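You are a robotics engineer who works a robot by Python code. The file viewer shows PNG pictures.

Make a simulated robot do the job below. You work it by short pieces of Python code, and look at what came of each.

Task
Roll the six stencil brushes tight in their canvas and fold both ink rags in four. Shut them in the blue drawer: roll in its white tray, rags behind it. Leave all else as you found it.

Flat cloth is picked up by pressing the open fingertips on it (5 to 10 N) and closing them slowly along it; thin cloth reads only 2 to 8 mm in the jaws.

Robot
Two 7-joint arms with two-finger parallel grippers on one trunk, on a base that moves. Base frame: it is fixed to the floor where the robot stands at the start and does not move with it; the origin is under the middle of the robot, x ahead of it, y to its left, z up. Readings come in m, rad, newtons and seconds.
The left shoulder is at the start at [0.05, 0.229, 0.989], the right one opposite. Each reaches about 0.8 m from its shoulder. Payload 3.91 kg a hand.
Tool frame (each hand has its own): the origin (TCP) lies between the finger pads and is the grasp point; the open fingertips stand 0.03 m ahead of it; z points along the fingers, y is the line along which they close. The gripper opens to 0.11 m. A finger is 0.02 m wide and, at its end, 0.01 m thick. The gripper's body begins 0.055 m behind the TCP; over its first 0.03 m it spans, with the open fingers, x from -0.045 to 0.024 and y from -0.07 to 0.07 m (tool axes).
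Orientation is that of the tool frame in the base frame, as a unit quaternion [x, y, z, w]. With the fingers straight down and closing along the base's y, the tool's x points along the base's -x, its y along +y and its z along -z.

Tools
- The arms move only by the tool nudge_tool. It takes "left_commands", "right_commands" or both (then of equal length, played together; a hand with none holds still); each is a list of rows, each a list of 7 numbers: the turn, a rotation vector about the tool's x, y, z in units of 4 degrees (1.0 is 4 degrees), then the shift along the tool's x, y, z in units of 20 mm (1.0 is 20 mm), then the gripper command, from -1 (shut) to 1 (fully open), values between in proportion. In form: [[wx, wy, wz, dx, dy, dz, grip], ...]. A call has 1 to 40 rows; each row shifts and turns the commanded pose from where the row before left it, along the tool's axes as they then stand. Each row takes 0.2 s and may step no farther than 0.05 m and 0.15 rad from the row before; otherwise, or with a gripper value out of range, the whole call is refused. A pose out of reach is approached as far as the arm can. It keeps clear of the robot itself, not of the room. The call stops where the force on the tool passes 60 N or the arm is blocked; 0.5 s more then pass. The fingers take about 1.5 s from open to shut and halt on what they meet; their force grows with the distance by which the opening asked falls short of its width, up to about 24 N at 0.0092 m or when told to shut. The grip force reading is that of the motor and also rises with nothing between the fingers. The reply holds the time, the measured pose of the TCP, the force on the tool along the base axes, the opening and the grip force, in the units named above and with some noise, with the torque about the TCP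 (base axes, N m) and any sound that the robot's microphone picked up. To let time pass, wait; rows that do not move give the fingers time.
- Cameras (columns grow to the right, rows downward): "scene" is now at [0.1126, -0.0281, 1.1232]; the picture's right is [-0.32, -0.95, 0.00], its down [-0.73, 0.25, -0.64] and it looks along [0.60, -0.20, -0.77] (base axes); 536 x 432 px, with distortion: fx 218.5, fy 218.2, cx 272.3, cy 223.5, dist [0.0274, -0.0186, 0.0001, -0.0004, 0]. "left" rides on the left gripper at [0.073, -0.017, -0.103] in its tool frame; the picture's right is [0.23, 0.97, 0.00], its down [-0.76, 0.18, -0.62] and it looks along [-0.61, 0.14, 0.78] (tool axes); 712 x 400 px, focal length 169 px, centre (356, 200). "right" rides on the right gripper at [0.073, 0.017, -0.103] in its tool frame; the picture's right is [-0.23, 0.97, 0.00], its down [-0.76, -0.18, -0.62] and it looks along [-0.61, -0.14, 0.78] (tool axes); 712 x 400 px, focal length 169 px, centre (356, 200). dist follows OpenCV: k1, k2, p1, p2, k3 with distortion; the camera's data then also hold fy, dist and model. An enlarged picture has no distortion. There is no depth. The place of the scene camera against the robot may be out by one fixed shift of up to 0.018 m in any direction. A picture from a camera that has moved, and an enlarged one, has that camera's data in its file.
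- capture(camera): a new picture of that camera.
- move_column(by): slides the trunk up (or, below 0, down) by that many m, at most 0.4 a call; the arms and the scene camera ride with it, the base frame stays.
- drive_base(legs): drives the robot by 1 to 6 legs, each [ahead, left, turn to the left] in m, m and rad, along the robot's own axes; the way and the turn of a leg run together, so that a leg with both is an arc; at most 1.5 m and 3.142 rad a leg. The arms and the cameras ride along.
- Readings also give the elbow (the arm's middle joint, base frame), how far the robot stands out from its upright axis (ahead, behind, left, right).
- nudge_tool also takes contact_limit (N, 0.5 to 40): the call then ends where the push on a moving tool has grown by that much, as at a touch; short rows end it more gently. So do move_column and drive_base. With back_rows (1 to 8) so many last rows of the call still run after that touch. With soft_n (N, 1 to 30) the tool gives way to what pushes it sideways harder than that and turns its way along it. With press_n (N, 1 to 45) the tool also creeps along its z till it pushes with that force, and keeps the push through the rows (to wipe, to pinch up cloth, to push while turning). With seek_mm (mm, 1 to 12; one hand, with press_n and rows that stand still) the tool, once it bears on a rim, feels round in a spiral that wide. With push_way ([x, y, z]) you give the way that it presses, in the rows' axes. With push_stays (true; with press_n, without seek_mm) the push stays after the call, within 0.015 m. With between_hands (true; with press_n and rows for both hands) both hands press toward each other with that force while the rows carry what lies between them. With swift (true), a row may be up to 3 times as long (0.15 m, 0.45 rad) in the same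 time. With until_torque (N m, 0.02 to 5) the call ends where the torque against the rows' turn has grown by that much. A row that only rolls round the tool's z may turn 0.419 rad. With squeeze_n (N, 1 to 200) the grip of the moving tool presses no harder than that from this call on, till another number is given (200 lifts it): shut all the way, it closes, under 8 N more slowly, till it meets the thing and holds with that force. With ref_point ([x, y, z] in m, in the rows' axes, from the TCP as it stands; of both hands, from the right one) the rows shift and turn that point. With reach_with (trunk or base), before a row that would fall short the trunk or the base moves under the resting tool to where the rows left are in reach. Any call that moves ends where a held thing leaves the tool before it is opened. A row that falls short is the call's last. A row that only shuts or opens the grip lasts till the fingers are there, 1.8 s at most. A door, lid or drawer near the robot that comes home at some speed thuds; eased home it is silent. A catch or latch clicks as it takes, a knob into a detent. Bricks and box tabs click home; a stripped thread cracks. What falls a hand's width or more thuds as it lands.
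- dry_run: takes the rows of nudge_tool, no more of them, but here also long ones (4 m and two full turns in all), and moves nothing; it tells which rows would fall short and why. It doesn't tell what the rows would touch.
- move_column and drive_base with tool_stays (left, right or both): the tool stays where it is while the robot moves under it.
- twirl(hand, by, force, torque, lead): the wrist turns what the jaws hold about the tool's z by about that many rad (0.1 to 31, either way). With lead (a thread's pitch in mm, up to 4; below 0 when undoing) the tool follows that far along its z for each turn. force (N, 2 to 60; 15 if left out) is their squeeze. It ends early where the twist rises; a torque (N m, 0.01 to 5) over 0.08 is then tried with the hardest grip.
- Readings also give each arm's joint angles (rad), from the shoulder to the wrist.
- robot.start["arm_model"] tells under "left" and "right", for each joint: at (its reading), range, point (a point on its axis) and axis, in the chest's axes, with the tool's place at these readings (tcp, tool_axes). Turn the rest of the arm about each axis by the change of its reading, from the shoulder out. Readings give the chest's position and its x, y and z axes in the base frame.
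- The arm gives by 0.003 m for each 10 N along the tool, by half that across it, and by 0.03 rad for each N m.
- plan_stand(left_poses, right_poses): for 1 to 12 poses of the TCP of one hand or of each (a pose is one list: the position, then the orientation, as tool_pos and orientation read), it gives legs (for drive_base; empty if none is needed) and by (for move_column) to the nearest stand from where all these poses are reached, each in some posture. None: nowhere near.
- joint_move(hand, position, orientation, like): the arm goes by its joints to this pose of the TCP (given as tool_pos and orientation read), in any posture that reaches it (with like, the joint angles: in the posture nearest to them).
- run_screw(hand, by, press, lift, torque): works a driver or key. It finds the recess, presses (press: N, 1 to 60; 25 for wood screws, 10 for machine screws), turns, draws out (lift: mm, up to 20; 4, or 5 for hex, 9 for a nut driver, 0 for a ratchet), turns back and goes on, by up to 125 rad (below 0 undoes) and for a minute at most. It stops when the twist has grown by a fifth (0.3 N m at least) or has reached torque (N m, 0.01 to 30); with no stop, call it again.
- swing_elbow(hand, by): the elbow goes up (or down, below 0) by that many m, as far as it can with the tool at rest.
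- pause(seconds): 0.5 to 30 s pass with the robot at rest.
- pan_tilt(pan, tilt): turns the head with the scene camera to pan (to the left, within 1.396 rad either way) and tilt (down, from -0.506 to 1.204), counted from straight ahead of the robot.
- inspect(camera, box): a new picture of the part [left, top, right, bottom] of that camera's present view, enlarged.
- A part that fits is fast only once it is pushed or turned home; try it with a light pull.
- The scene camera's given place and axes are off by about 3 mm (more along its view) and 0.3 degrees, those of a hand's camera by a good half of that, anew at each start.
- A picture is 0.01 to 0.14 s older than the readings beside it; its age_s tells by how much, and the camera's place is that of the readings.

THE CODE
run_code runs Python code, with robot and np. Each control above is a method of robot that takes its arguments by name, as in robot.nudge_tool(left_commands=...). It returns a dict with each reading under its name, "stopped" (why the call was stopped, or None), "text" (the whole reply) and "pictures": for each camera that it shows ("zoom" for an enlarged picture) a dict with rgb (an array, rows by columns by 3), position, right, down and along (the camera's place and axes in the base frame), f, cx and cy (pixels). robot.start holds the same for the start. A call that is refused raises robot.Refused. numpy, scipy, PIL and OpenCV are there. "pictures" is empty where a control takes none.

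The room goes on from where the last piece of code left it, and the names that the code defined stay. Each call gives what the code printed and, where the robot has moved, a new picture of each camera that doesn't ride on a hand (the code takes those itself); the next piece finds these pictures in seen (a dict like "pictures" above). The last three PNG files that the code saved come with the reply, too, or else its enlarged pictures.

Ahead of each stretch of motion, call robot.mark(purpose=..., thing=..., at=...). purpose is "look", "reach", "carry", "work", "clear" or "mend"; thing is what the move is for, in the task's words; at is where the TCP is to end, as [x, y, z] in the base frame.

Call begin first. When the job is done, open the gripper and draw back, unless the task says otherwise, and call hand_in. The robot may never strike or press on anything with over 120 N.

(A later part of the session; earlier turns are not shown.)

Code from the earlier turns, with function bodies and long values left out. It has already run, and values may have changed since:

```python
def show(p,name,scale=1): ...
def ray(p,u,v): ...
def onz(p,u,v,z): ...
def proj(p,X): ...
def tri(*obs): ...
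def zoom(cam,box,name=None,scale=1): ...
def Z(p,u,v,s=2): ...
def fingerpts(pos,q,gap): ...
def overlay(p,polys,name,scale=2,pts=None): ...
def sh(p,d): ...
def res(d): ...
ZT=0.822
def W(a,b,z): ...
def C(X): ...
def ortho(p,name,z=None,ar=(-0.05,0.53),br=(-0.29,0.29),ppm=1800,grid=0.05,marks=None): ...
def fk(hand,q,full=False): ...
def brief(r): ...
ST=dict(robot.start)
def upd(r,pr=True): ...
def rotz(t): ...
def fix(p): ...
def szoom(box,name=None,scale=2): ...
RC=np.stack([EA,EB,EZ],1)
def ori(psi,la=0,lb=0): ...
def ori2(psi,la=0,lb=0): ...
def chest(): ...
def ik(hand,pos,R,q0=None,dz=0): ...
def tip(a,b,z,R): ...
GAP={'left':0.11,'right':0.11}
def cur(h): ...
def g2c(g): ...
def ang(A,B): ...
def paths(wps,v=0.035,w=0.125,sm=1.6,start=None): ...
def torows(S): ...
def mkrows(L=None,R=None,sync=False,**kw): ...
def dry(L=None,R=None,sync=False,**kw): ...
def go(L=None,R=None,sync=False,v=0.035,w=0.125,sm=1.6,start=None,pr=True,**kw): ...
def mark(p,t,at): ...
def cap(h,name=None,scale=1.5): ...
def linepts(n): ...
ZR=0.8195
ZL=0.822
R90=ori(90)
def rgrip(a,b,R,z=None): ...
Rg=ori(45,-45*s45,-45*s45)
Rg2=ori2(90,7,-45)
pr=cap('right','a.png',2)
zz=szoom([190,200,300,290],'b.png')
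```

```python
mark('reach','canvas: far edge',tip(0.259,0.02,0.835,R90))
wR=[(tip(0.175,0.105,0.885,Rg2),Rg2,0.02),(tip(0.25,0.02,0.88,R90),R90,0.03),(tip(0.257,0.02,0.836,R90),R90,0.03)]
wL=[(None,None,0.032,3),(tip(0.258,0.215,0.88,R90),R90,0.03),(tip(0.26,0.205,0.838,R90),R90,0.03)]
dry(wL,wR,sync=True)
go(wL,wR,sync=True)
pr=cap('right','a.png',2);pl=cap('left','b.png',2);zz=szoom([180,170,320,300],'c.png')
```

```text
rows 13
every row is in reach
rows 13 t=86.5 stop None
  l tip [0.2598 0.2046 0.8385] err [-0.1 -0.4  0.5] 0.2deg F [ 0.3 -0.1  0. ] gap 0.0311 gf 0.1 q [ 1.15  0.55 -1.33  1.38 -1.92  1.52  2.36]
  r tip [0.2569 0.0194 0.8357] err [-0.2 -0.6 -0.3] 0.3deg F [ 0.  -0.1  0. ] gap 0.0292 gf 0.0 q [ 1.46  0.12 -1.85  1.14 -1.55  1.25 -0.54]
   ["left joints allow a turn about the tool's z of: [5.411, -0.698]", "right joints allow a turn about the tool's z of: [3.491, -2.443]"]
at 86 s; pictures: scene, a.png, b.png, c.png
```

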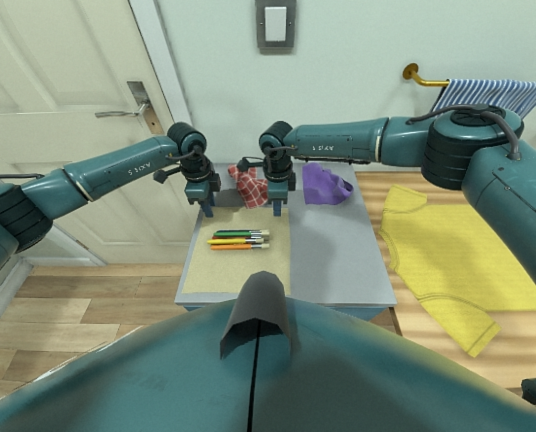

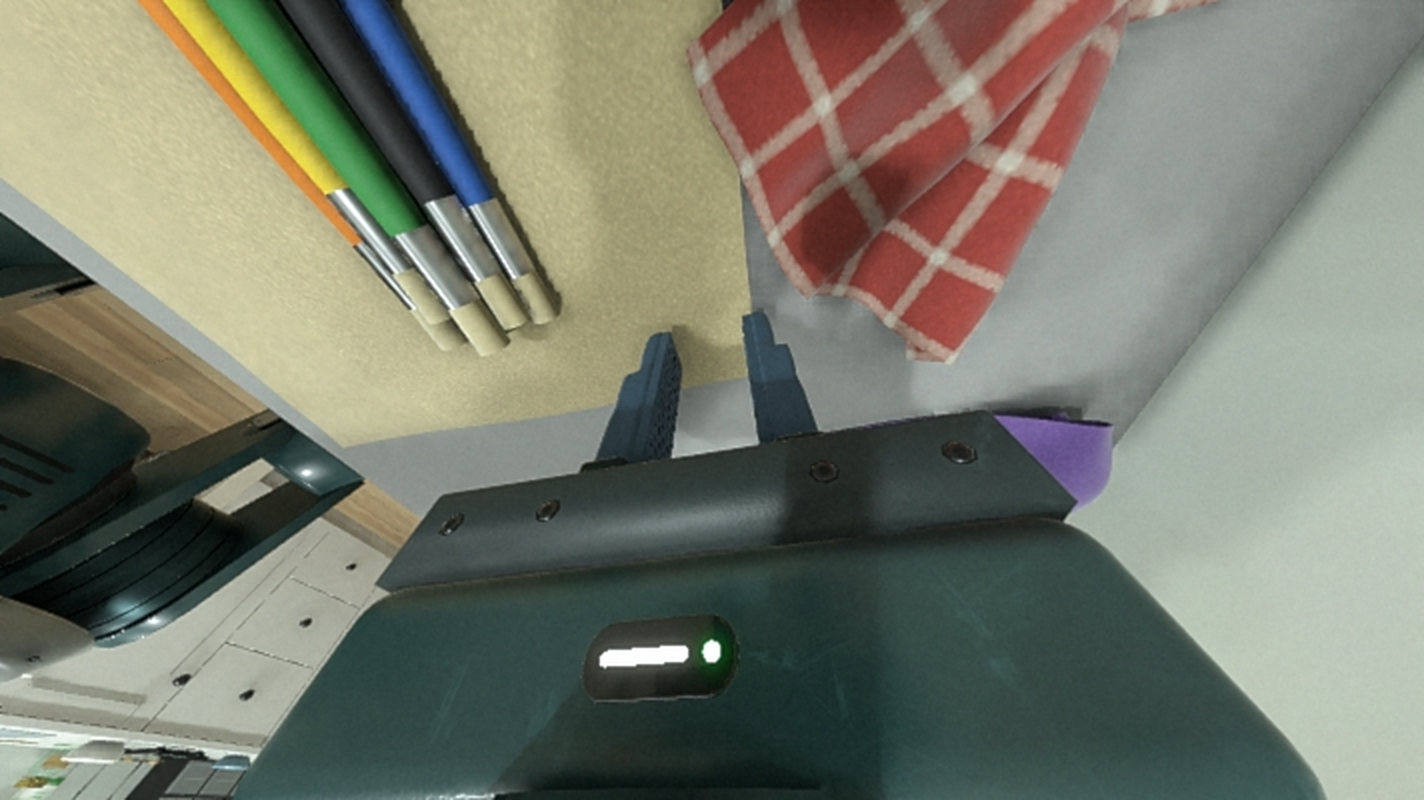

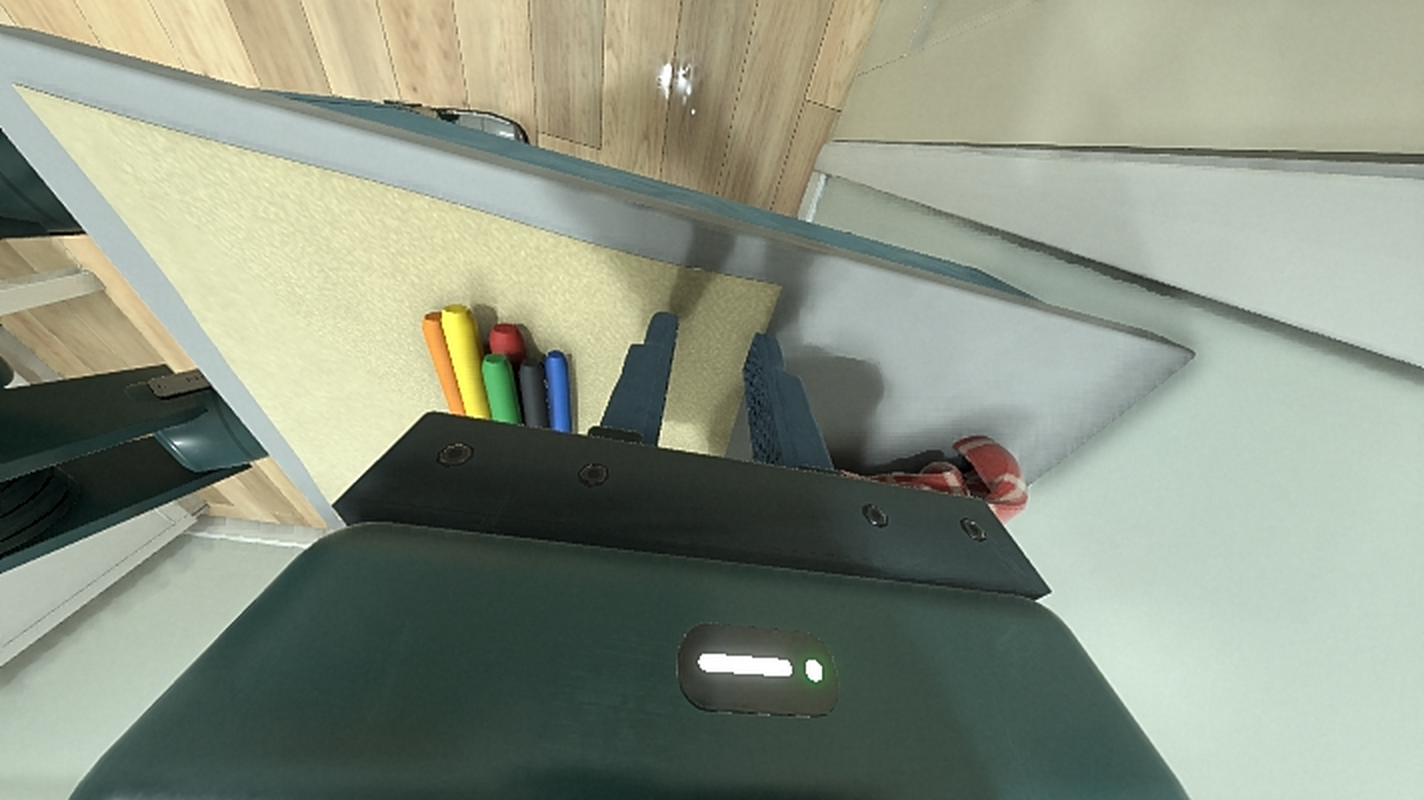

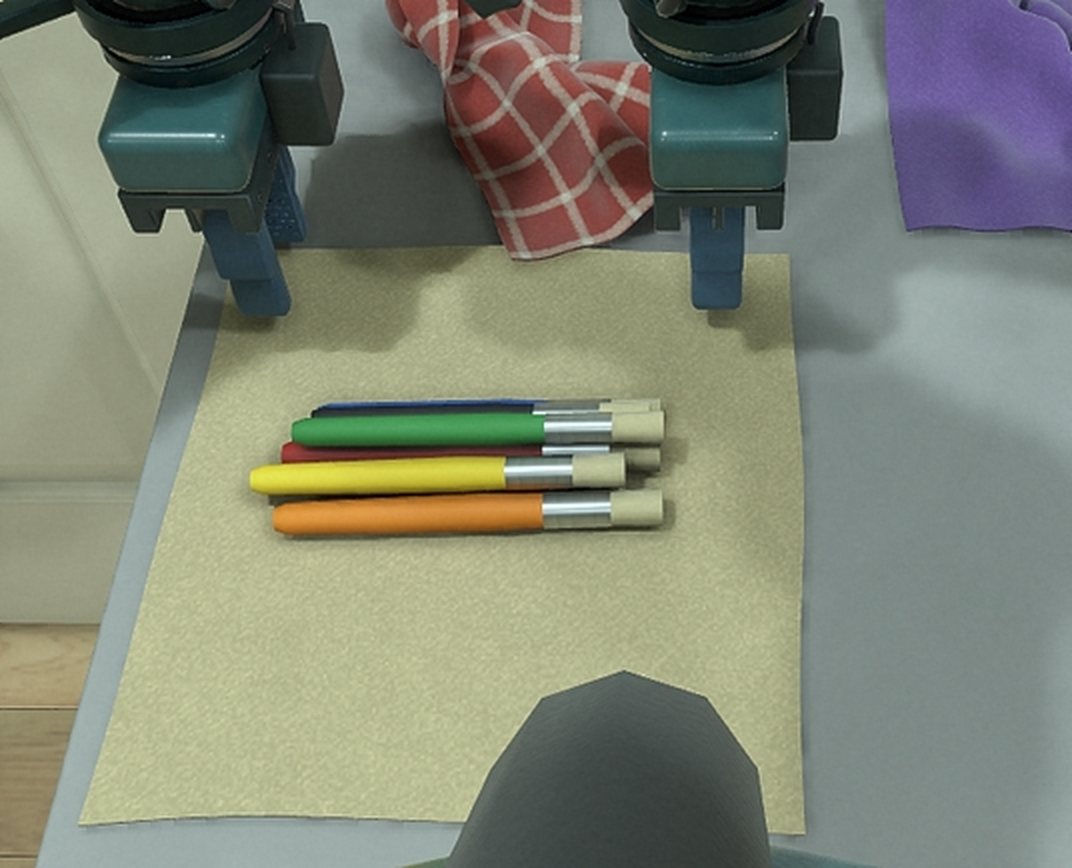

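```python
print('R edge',[C(onz(*Z(pr,u,v),ZR+.001)) for u,v in[(741,185),(750,300),(745,378),(620,400)]])
print('L edge',[C(onz(*Z(pl,u,v),ZL+.001)) for u,v in[(781,286),(725,452)]])
for n,a,b in[('orange',(275,518),(433,318)),('yellow',(252,480),(456,312)),('red',(283,453),(505,331)),('green',(294,431),(495,360))]:
    x=tri(Z(zz,*a),Z(pl,*b));print(n,C(x[0]),x[1])
print('black',C(onz(*Z(pl,532,366),.829)),'blue',C(onz(*Z(pl,556,355),.829)))
```

```text
R edge [array([0.2802, 0.075 , 0.8205]), array([0.2764, 0.0305, 0.8205]), array([ 0.267 , -0.0114,  0.8205]), array([ 0.1963, -0.0102,  0.8205])]
L edge [array([0.2839, 0.2318, 0.823 ]), array([0.2862, 0.123 , 0.823 ])]
orange [0.1371 0.1842 0.8318] [0.0019, 0.0019]
yellow [0.1511 0.1935 0.8373] [0.0012, 0.0012]
red [0.167  0.1854 0.8317] [0.0012, 0.0012]
green [0.1682 0.1783 0.8454] [0.0013, 0.0013]
black [0.1752 0.1674 0.829 ] blue [0.1872 0.1767 0.829 ]
at 86 s; pictures: none, as the robot has not moved
```

```python
mark('work','canvas: pinch the far edge',tip(0.241,0.02,0.821,R90))
go([(tip(0.2635,0.205,0.825,R90),R90,0.03,3)],[(tip(0.2545,0.02,0.8225,R90),R90,0.03,3)],sync=True,sm=1,pr=False)
def pinch(hs,n=9,wait=4,shift=None,force=6,g1=0.0):
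    rows={}
    for h in hs:
        g0=GAP[h];Rm=cur(h)[1];s=np.zeros(3) if not shift or h not in shift else Rm.T@(RC@np.array(shift[h],float))/0.02/n
        rows[h+'_commands']=[[0,0,0,0,0,0,g2c(g0)]]*wait+[[0,0,0]+[float(x) for x in s]+[g2c(g0+(g1-g0)*(i+1)/n)] for i in range(n)]+[[0,0,0,0,0,0,g2c(g1)]]*2
        GAP[h]=g1
    r=upd(robot.nudge_tool(**rows,press_n=force),False)
    print('t=%.1f'%r['time_s'],r['stopped'],[l for l in r['text'].split('\n') if not any(l.startswith(k) for k in('time_s','left','right','trunk travel','robot x','stands out','chest ','head pan'))])
    for h in hs:
        p,Rm=cur(h);print(' ',h[0],'tip',C(p+0.03*Rm[:,2]),'F',np.round(RC.T@np.array(ST[h+'_wrist_force']),1),'gap %.4f gf %.1f'%(ST[h+'_finger_gap'],ST[h+'_gripper_force']))
    return r
pinch(['left','right'],shift={'left':[-0.013,0,0],'right':[-0.013,0,0]})
pr=cap('right','a.png',2);pl=cap('left','b.png',2);zz=szoom([180,170,320,300],'c.png')
```

```text
t=90.8 None []
  l tip [0.2525 0.2046 0.8236] F [ 1.1 -0.4  5.4] gap 0.0021 gf 24.2
  r tip [0.2424 0.021  0.819 ] F [ 1.1 -0.1  5.9] gap 0.0021 gf 23.0
at 91 s; pictures: scene, a.png, b.png, c.png
```

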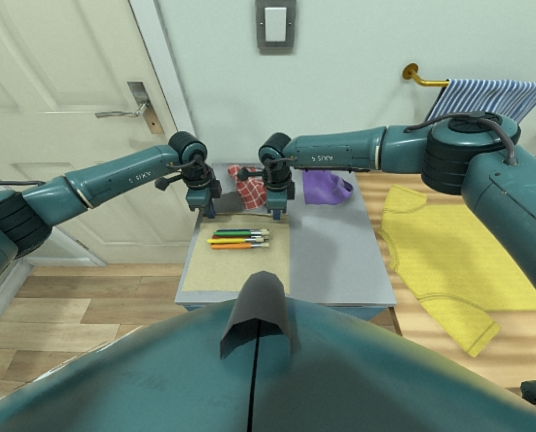

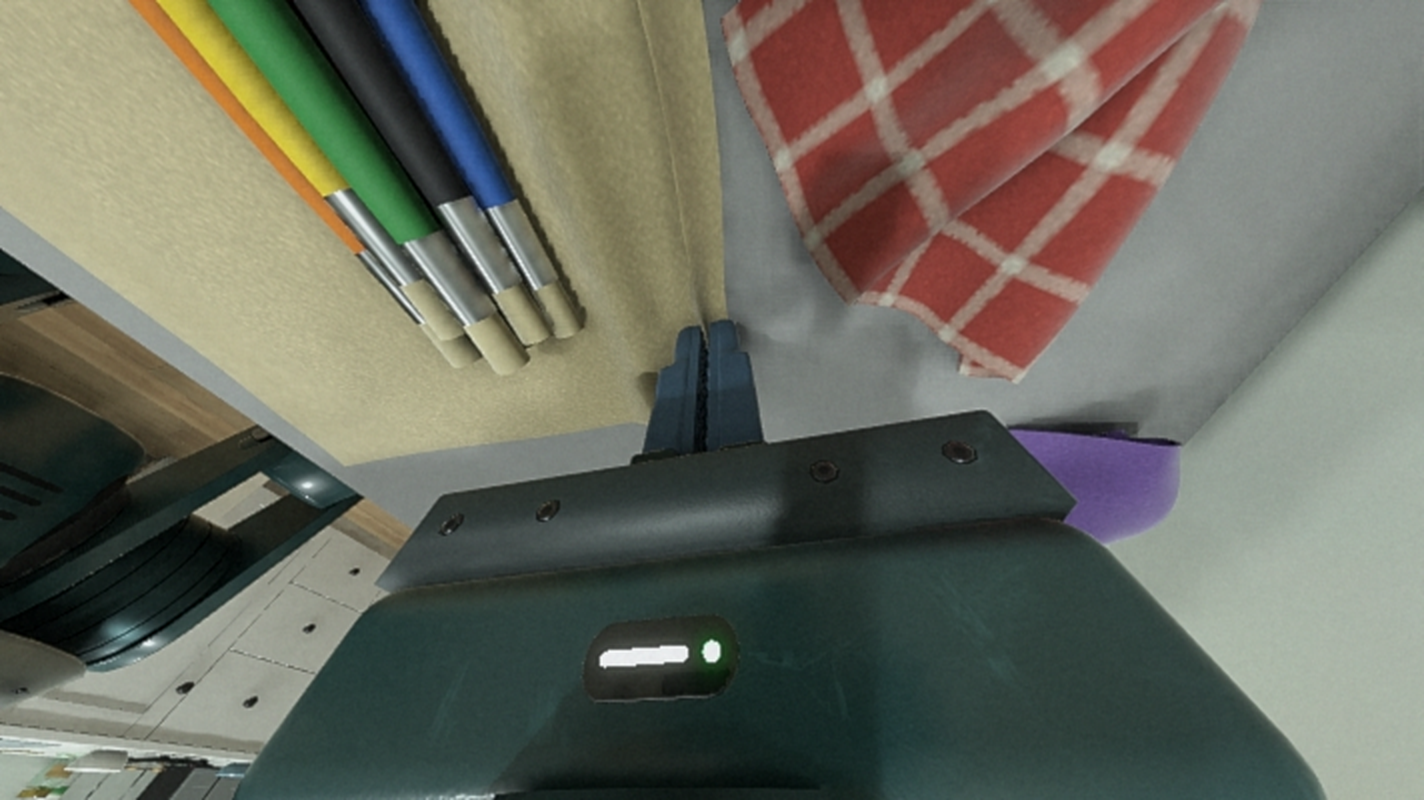

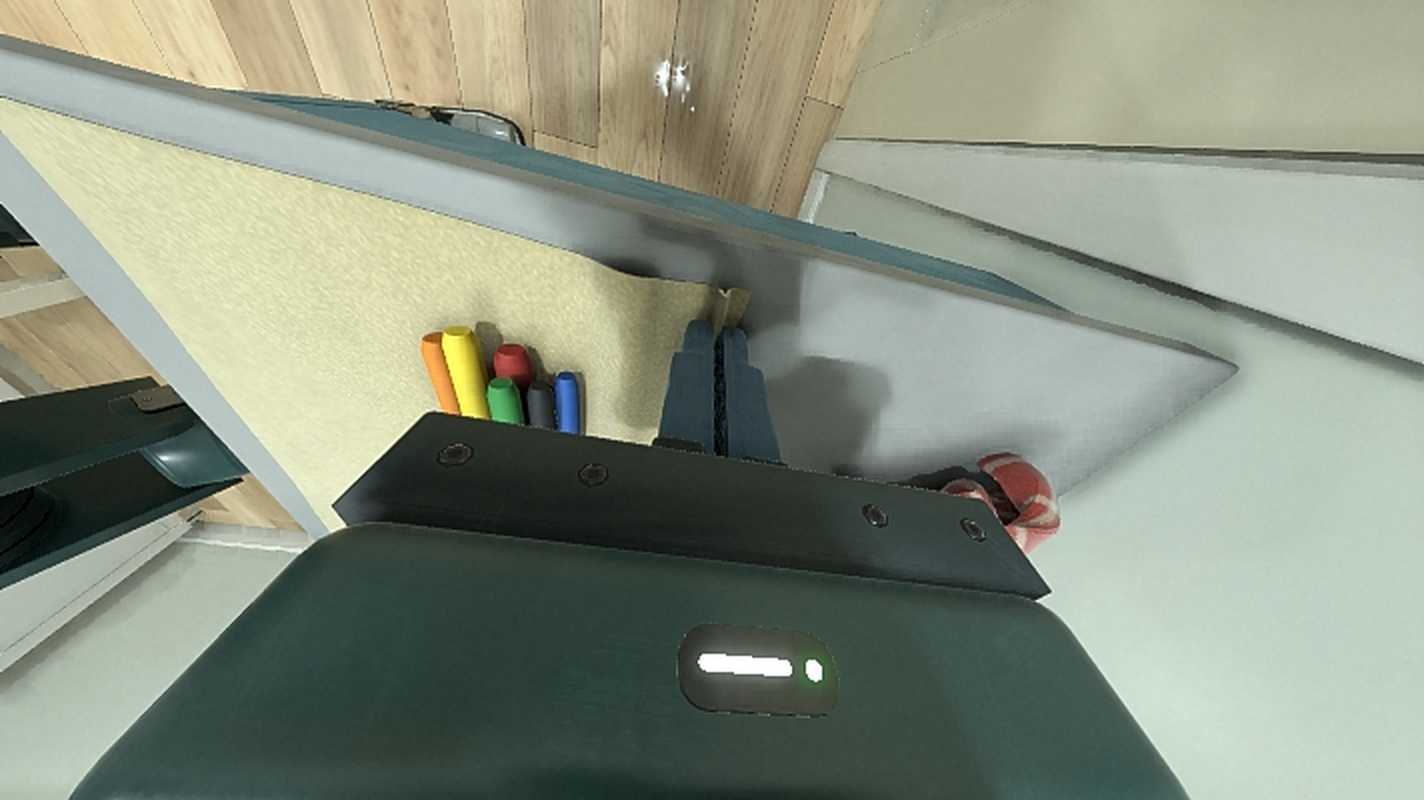

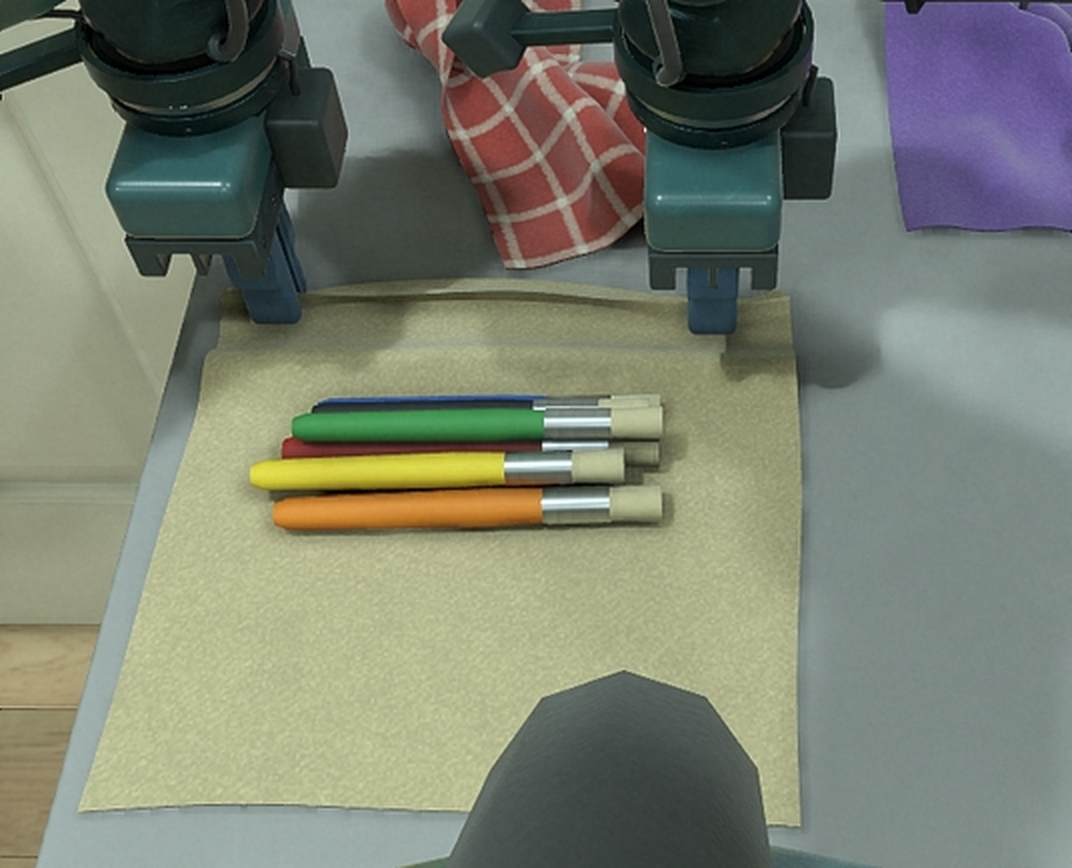

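```python
OL=np.array([0.005,0.2046,0.8236]);OR=np.array([-0.005,0.021,0.819])
def both(seq,psi=90,**kw):
    L=[];R=[]
    for x in seq:
        a,h,la=x[:3];g=x[3] if len(x)>3 else None;n=x[4] if len(x)>4 else None
        Rm=ori2(psi,la,0)
        L.append((tip(a+OL[0],OL[1],OL[2]+h,Rm),Rm,g,n));R.append((tip(a+OR[0],OR[1],OR[2]+h,Rm),Rm,g,n))
    return L,R
mark('work','canvas: fold the far edge over the brushes',tip(0.135,0.021,0.857,R90))
go(*both([(0.237,0.031,-5),(0.212,0.052,-13),(0.18,0.055,-22)]),sync=True,v=0.011,sm=1)
pr=cap('right','a.png',2);pl=cap('left','b.png',2);zz=szoom([180,170,320,300],'c.png')
```

```text
rows 11 t=93.4 stop None
  l tip [0.1838 0.2054 0.8761] err [-1.1  0.9 -2.5] 0.4deg F [-0.1 -0.  -0.1] gap 0.0021 gf 24.4 q [ 1.05  0.85 -1.35  2.1  -2.31  1.45  2.8 ]
  r tip [0.1749 0.0208 0.8715] err [ 0.1 -0.2 -2.4] 0.3deg F [ 0.  -0.1 -0.2] gap 0.0021 gf 22.9 q [ 1.61  0.24 -1.98  1.87 -2.06  1.23  0.21]
   ["left joints allow a turn about the tool's z of: [6.283, -0.873]", "right joints allow a turn about the tool's z of: [3.491, -3.491]"]
at 93 s; pictures: scene, a.png, b.png, c.png
```

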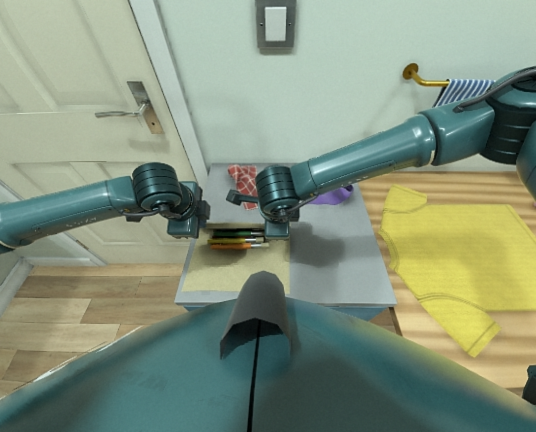

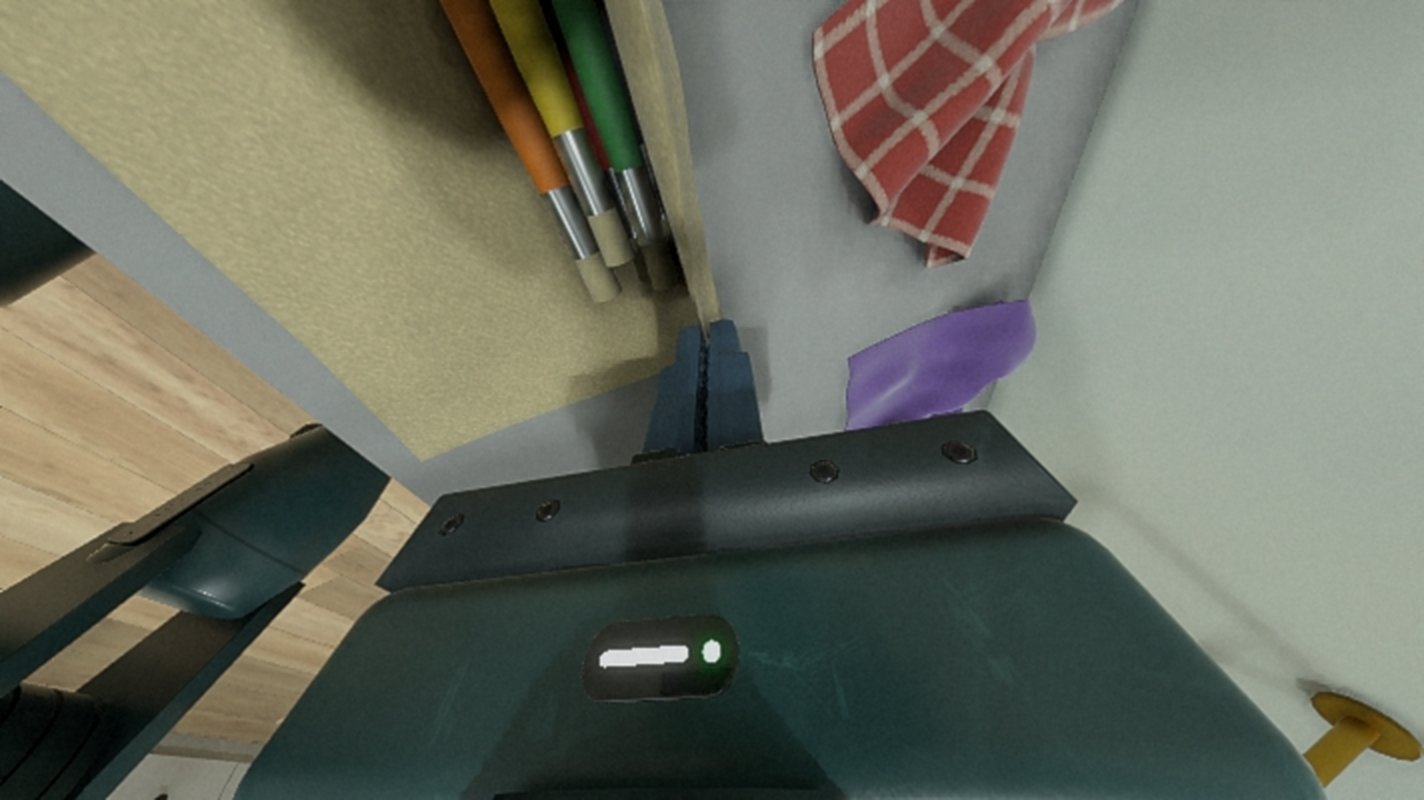

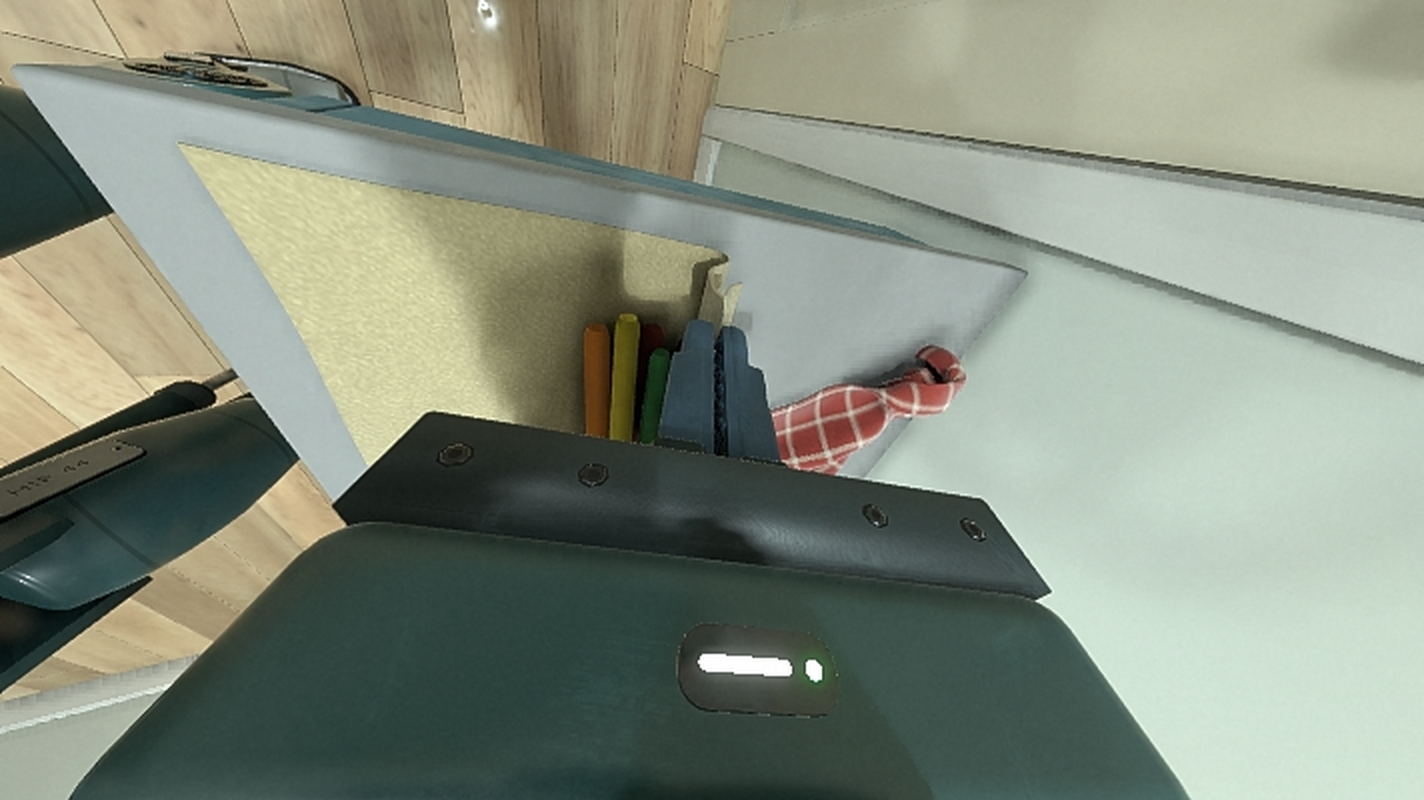

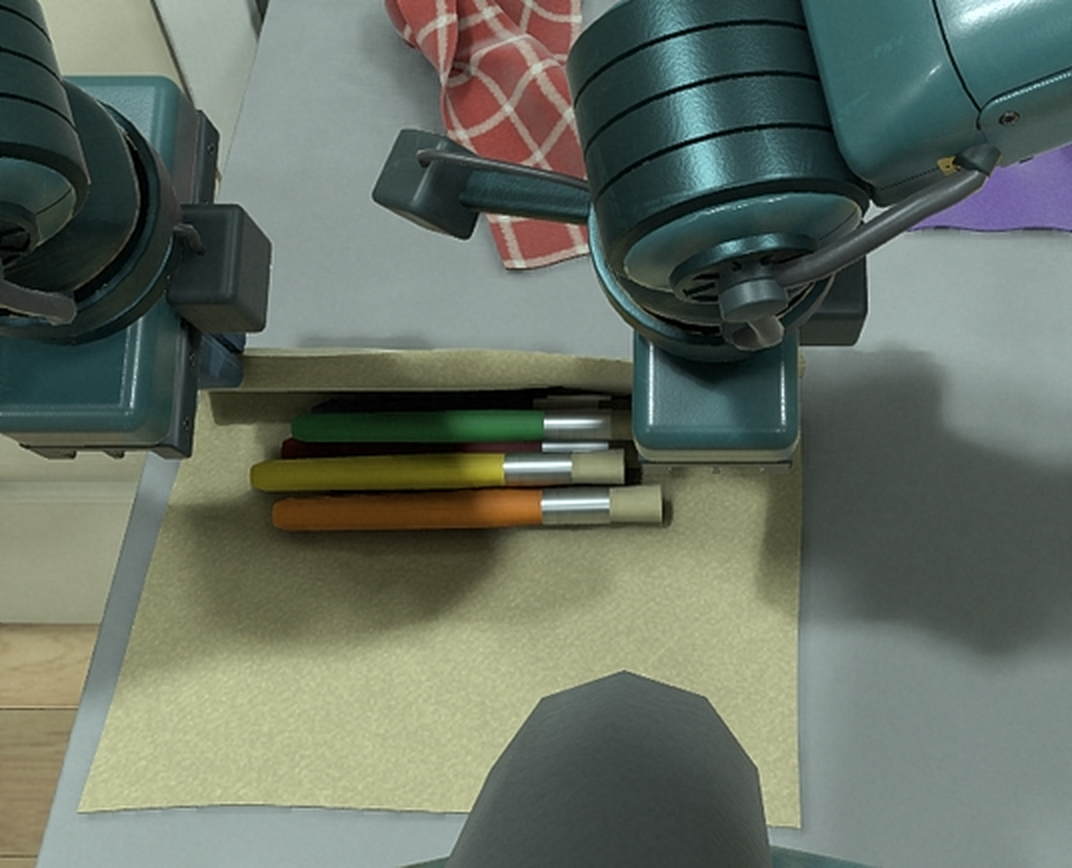

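```python
wL,wR=both([(0.155,0.048,-24),(0.135,0.036,-25),(0.124,0.02,-25)])
dry(wL,wR,sync=True,v=0.008,sm=1)
go(wL,wR,sync=True,v=0.008,sm=1)
pr=cap('right','a.png',2);pl=cap('left','b.png',2);zz=szoom([180,170,320,300],'c.png')
```

```text
rows 10
every row is in reach
rows 10 t=95.7 stop None
  l tip [0.1294 0.2047 0.8428] err [ 0.4  0.  -0.8] 0.3deg F [ 0.2  0.1 -0.4] gap 0.0021 gf 24.1 q [ 0.93  0.91 -1.44  2.26 -2.54  1.43  2.94]
  r tip [0.1188 0.0208 0.8384] err [-0.2 -0.3 -0.6] 0.2deg F [0.  0.  0.1] gap 0.0021 gf 23.4 q [ 1.54  0.19 -2.07  2.02 -2.26  1.3   0.47]
   ["left joints allow a turn about the tool's z of: [6.283, -0.698]", "right joints allow a turn about the tool's z of: [3.316, -4.014]"]
at 96 s; pictures: scene, a.png, b.png, c.png
```

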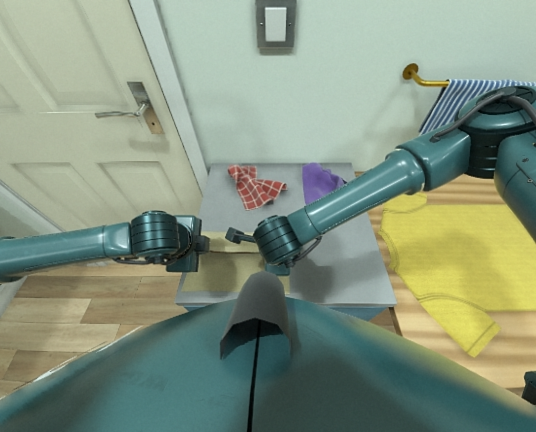

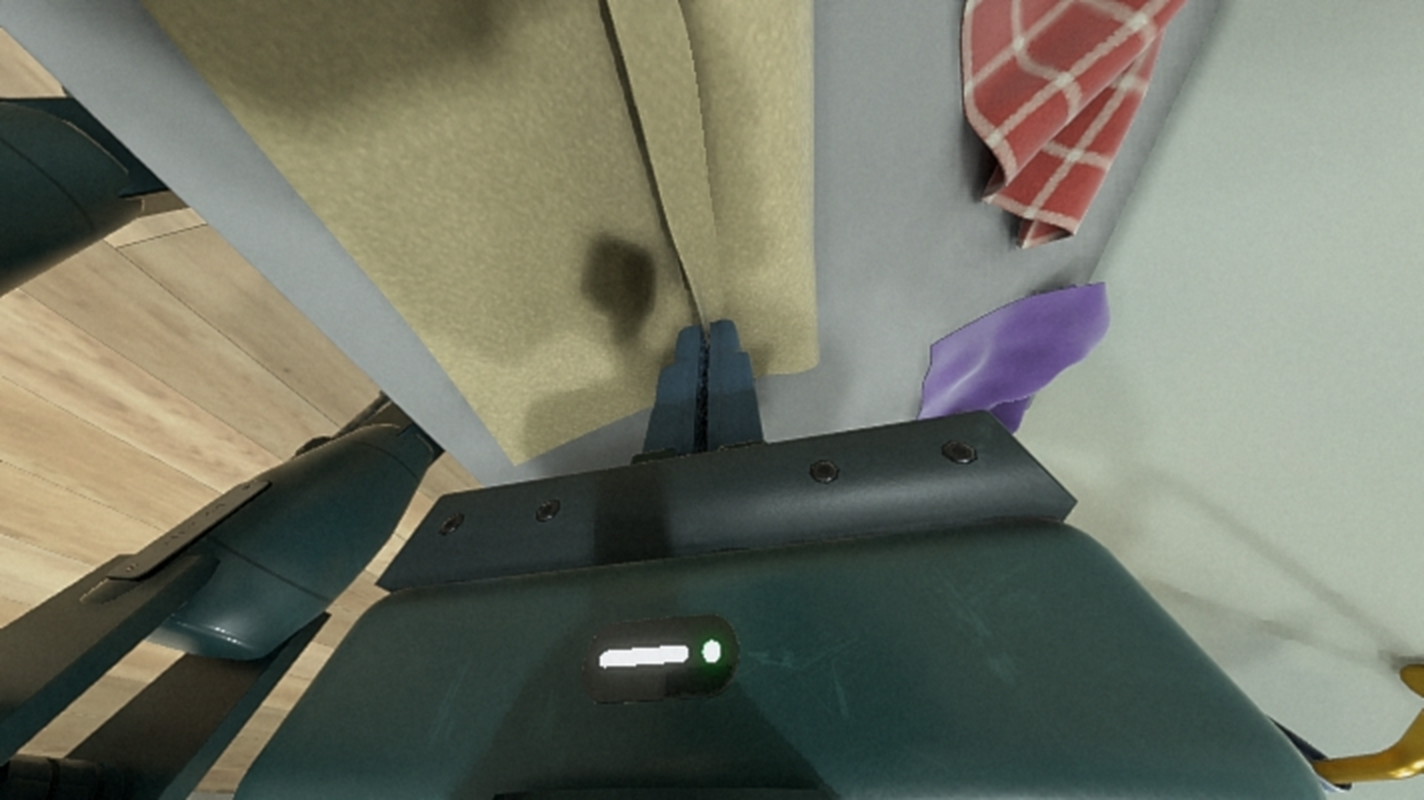

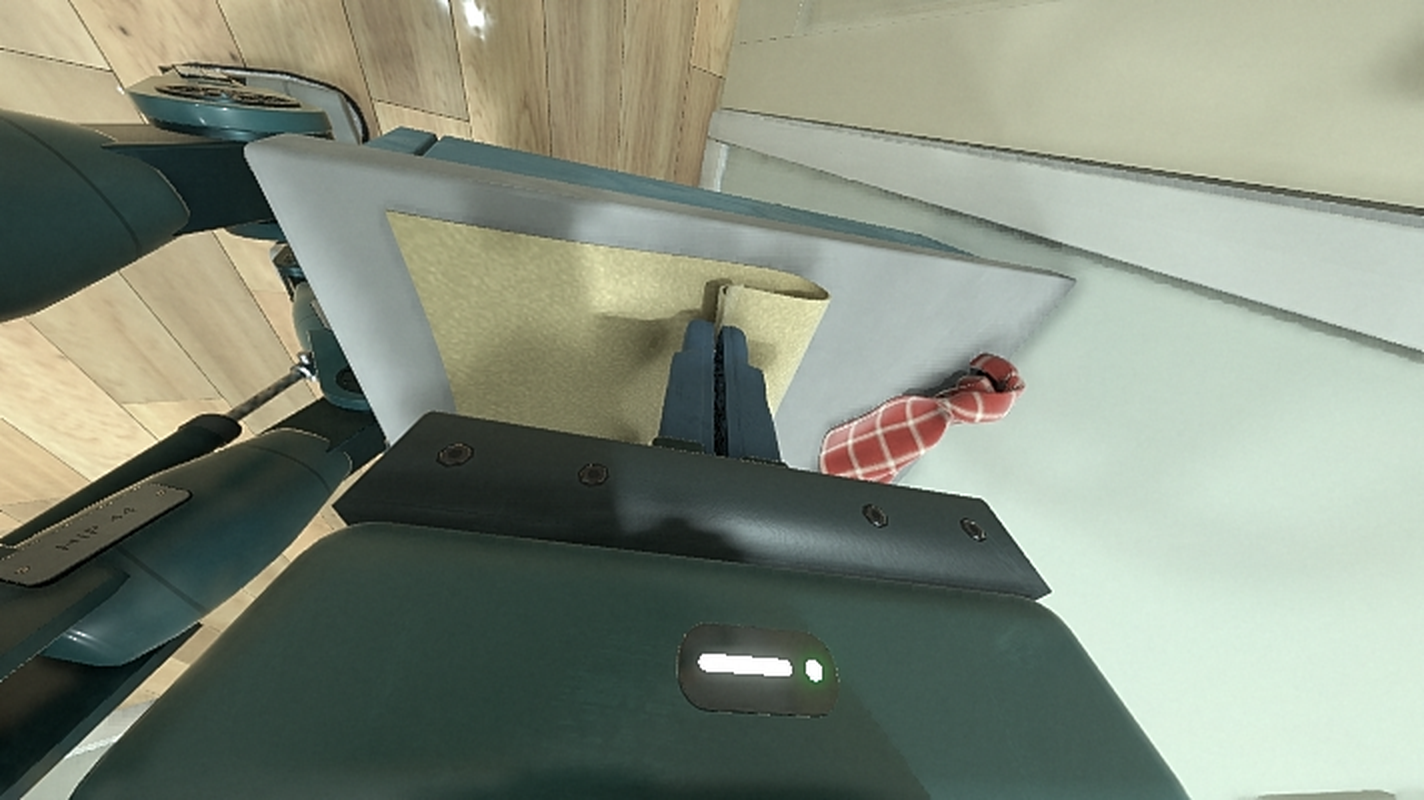

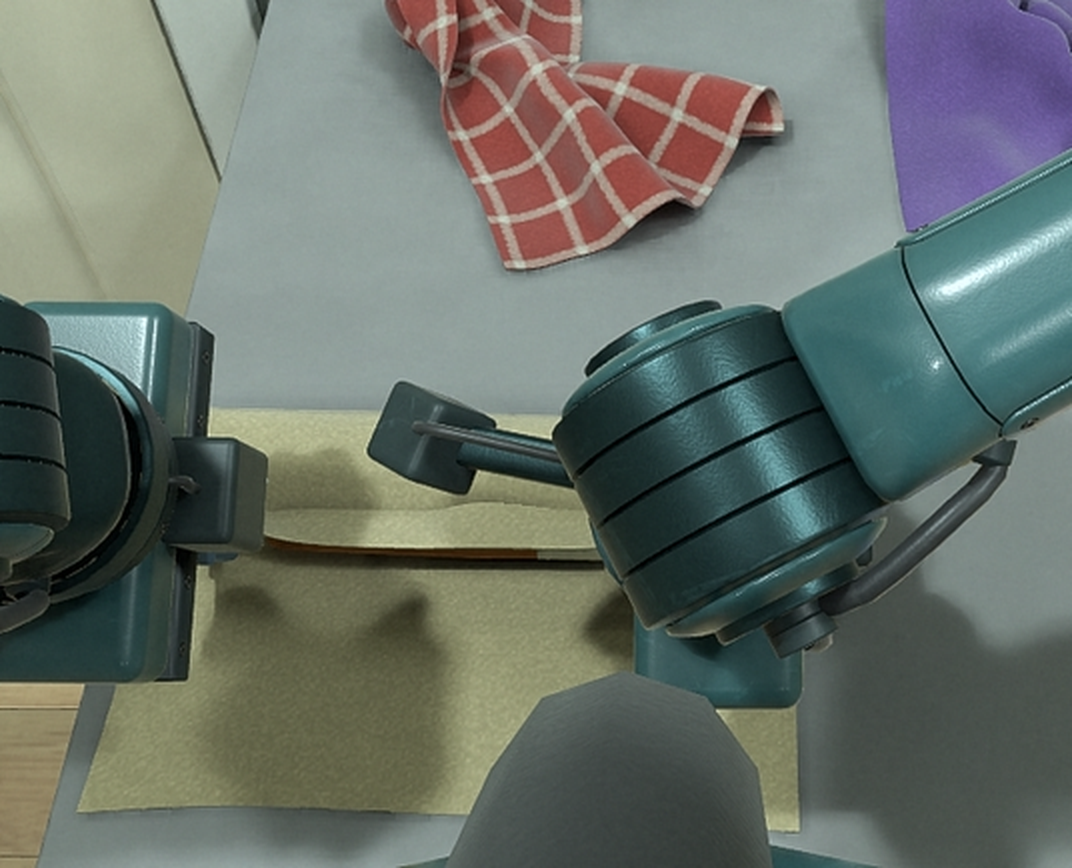

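```python
zl=zoom('left',[310,110,440,183],'a.png',1.5)
z3=szoom([205,225,275,275],'b.png')
print('rear fold',C(onz(*Z(zz,300,410),0.836)),C(onz(*Z(pl,828,296),0.832)),C(onz(*Z(pr,818,355),0.828)))
print('orange front-bottom',C(onz(*Z(zz,480,558),0.826)),'hem fold',C(onz(*Z(zz,480,548),0.845)),'near edge',C(onz(*Z(zz,80,812),ZT)),C(onz(*Z(zz,798,830),ZT)))
```

```text
rear fold [0.186  0.1799 0.836 ] [0.1961 0.2254 0.832 ] [ 0.1818 -0.0187  0.828 ]
orange front-bottom [0.1247 0.1038 0.826 ] hem fold [0.1183 0.1012 0.845 ] near edge [0.028  0.2332 0.822 ] [ 0.0223 -0.0127  0.822 ]
at 96 s; pictures: a.png, b.png
```

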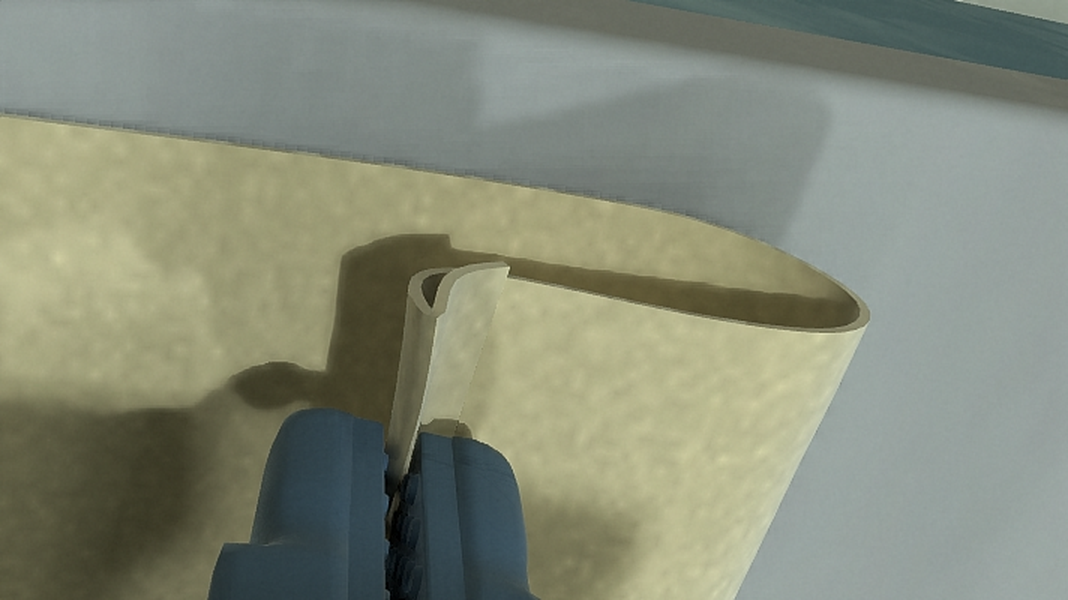

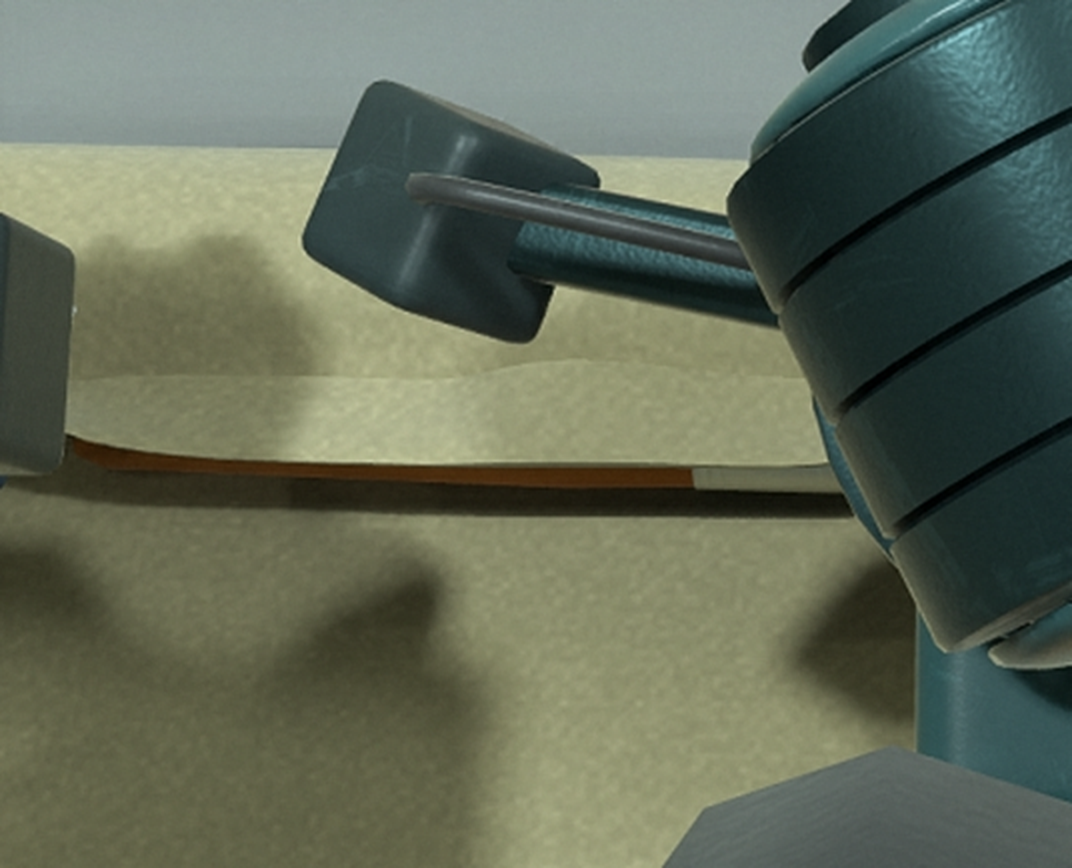

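```python
mark('clear','canvas',tip(0.115,0.021,0.885,R90))
go(*both([(0.1235,0.022,-25,0.014,2),(0.122,0.024,-25,0.034,2)]),sync=True,sm=0,pr=False)
def RL(la): return ori2(-90,la,25)
def RR(la): return ori2(90,la,-25)
R25=ori2(90,-25,0)
mark('reach','canvas bundle',tip(0.15,0.07,0.885,RR(5)))
wL=[(tip(0.112,0.2046,0.89,R25),R25,0.04),(tip(0.14,0.225,0.905,ori2(0,-10,15)),ori2(0,-10,15),0.07),(tip(0.152,0.175,0.90,RL(0)),RL(0),0.095)]
wR=[(tip(0.102,0.021,0.885,R25),R25,0.04),(tip(0.145,0.045,0.90,RR(0)),RR(0),0.095)]
dry(wL,wR,w=0.14)
go(wL,wR,w=0.14)
pr=cap('right','a.png',2);pl=cap('left','b.png',2);zz=szoom([185,200,305,300],'c.png')
```

```text
rows 26
every row is in reach
rows 26 t=102.6 stop None
  l tip [0.1514 0.1749 0.9   ] err [-0.6 -0.2  0. ] 0.2deg F [-0.1  0.1 -0.1] gap 0.0958 gf 0.2 q [ 1.25  0.97 -1.47  1.94 -1.53  1.13 -0.67]
  r tip [0.1452 0.0457 0.9008] err [0.2 0.7 0.8] 0.1deg F [-0.2 -0.1 -0.2] gap 0.0953 gf 0.1 q [ 1.53  0.49 -1.8   1.84 -1.58  0.91 -0.25]
   ["left joints allow a turn about the tool's z of: [2.269, -3.665]", "right joints allow a turn about the tool's z of: [3.142, -2.618]"]
at 103 s; pictures: scene, a.png, b.png, c.png
```

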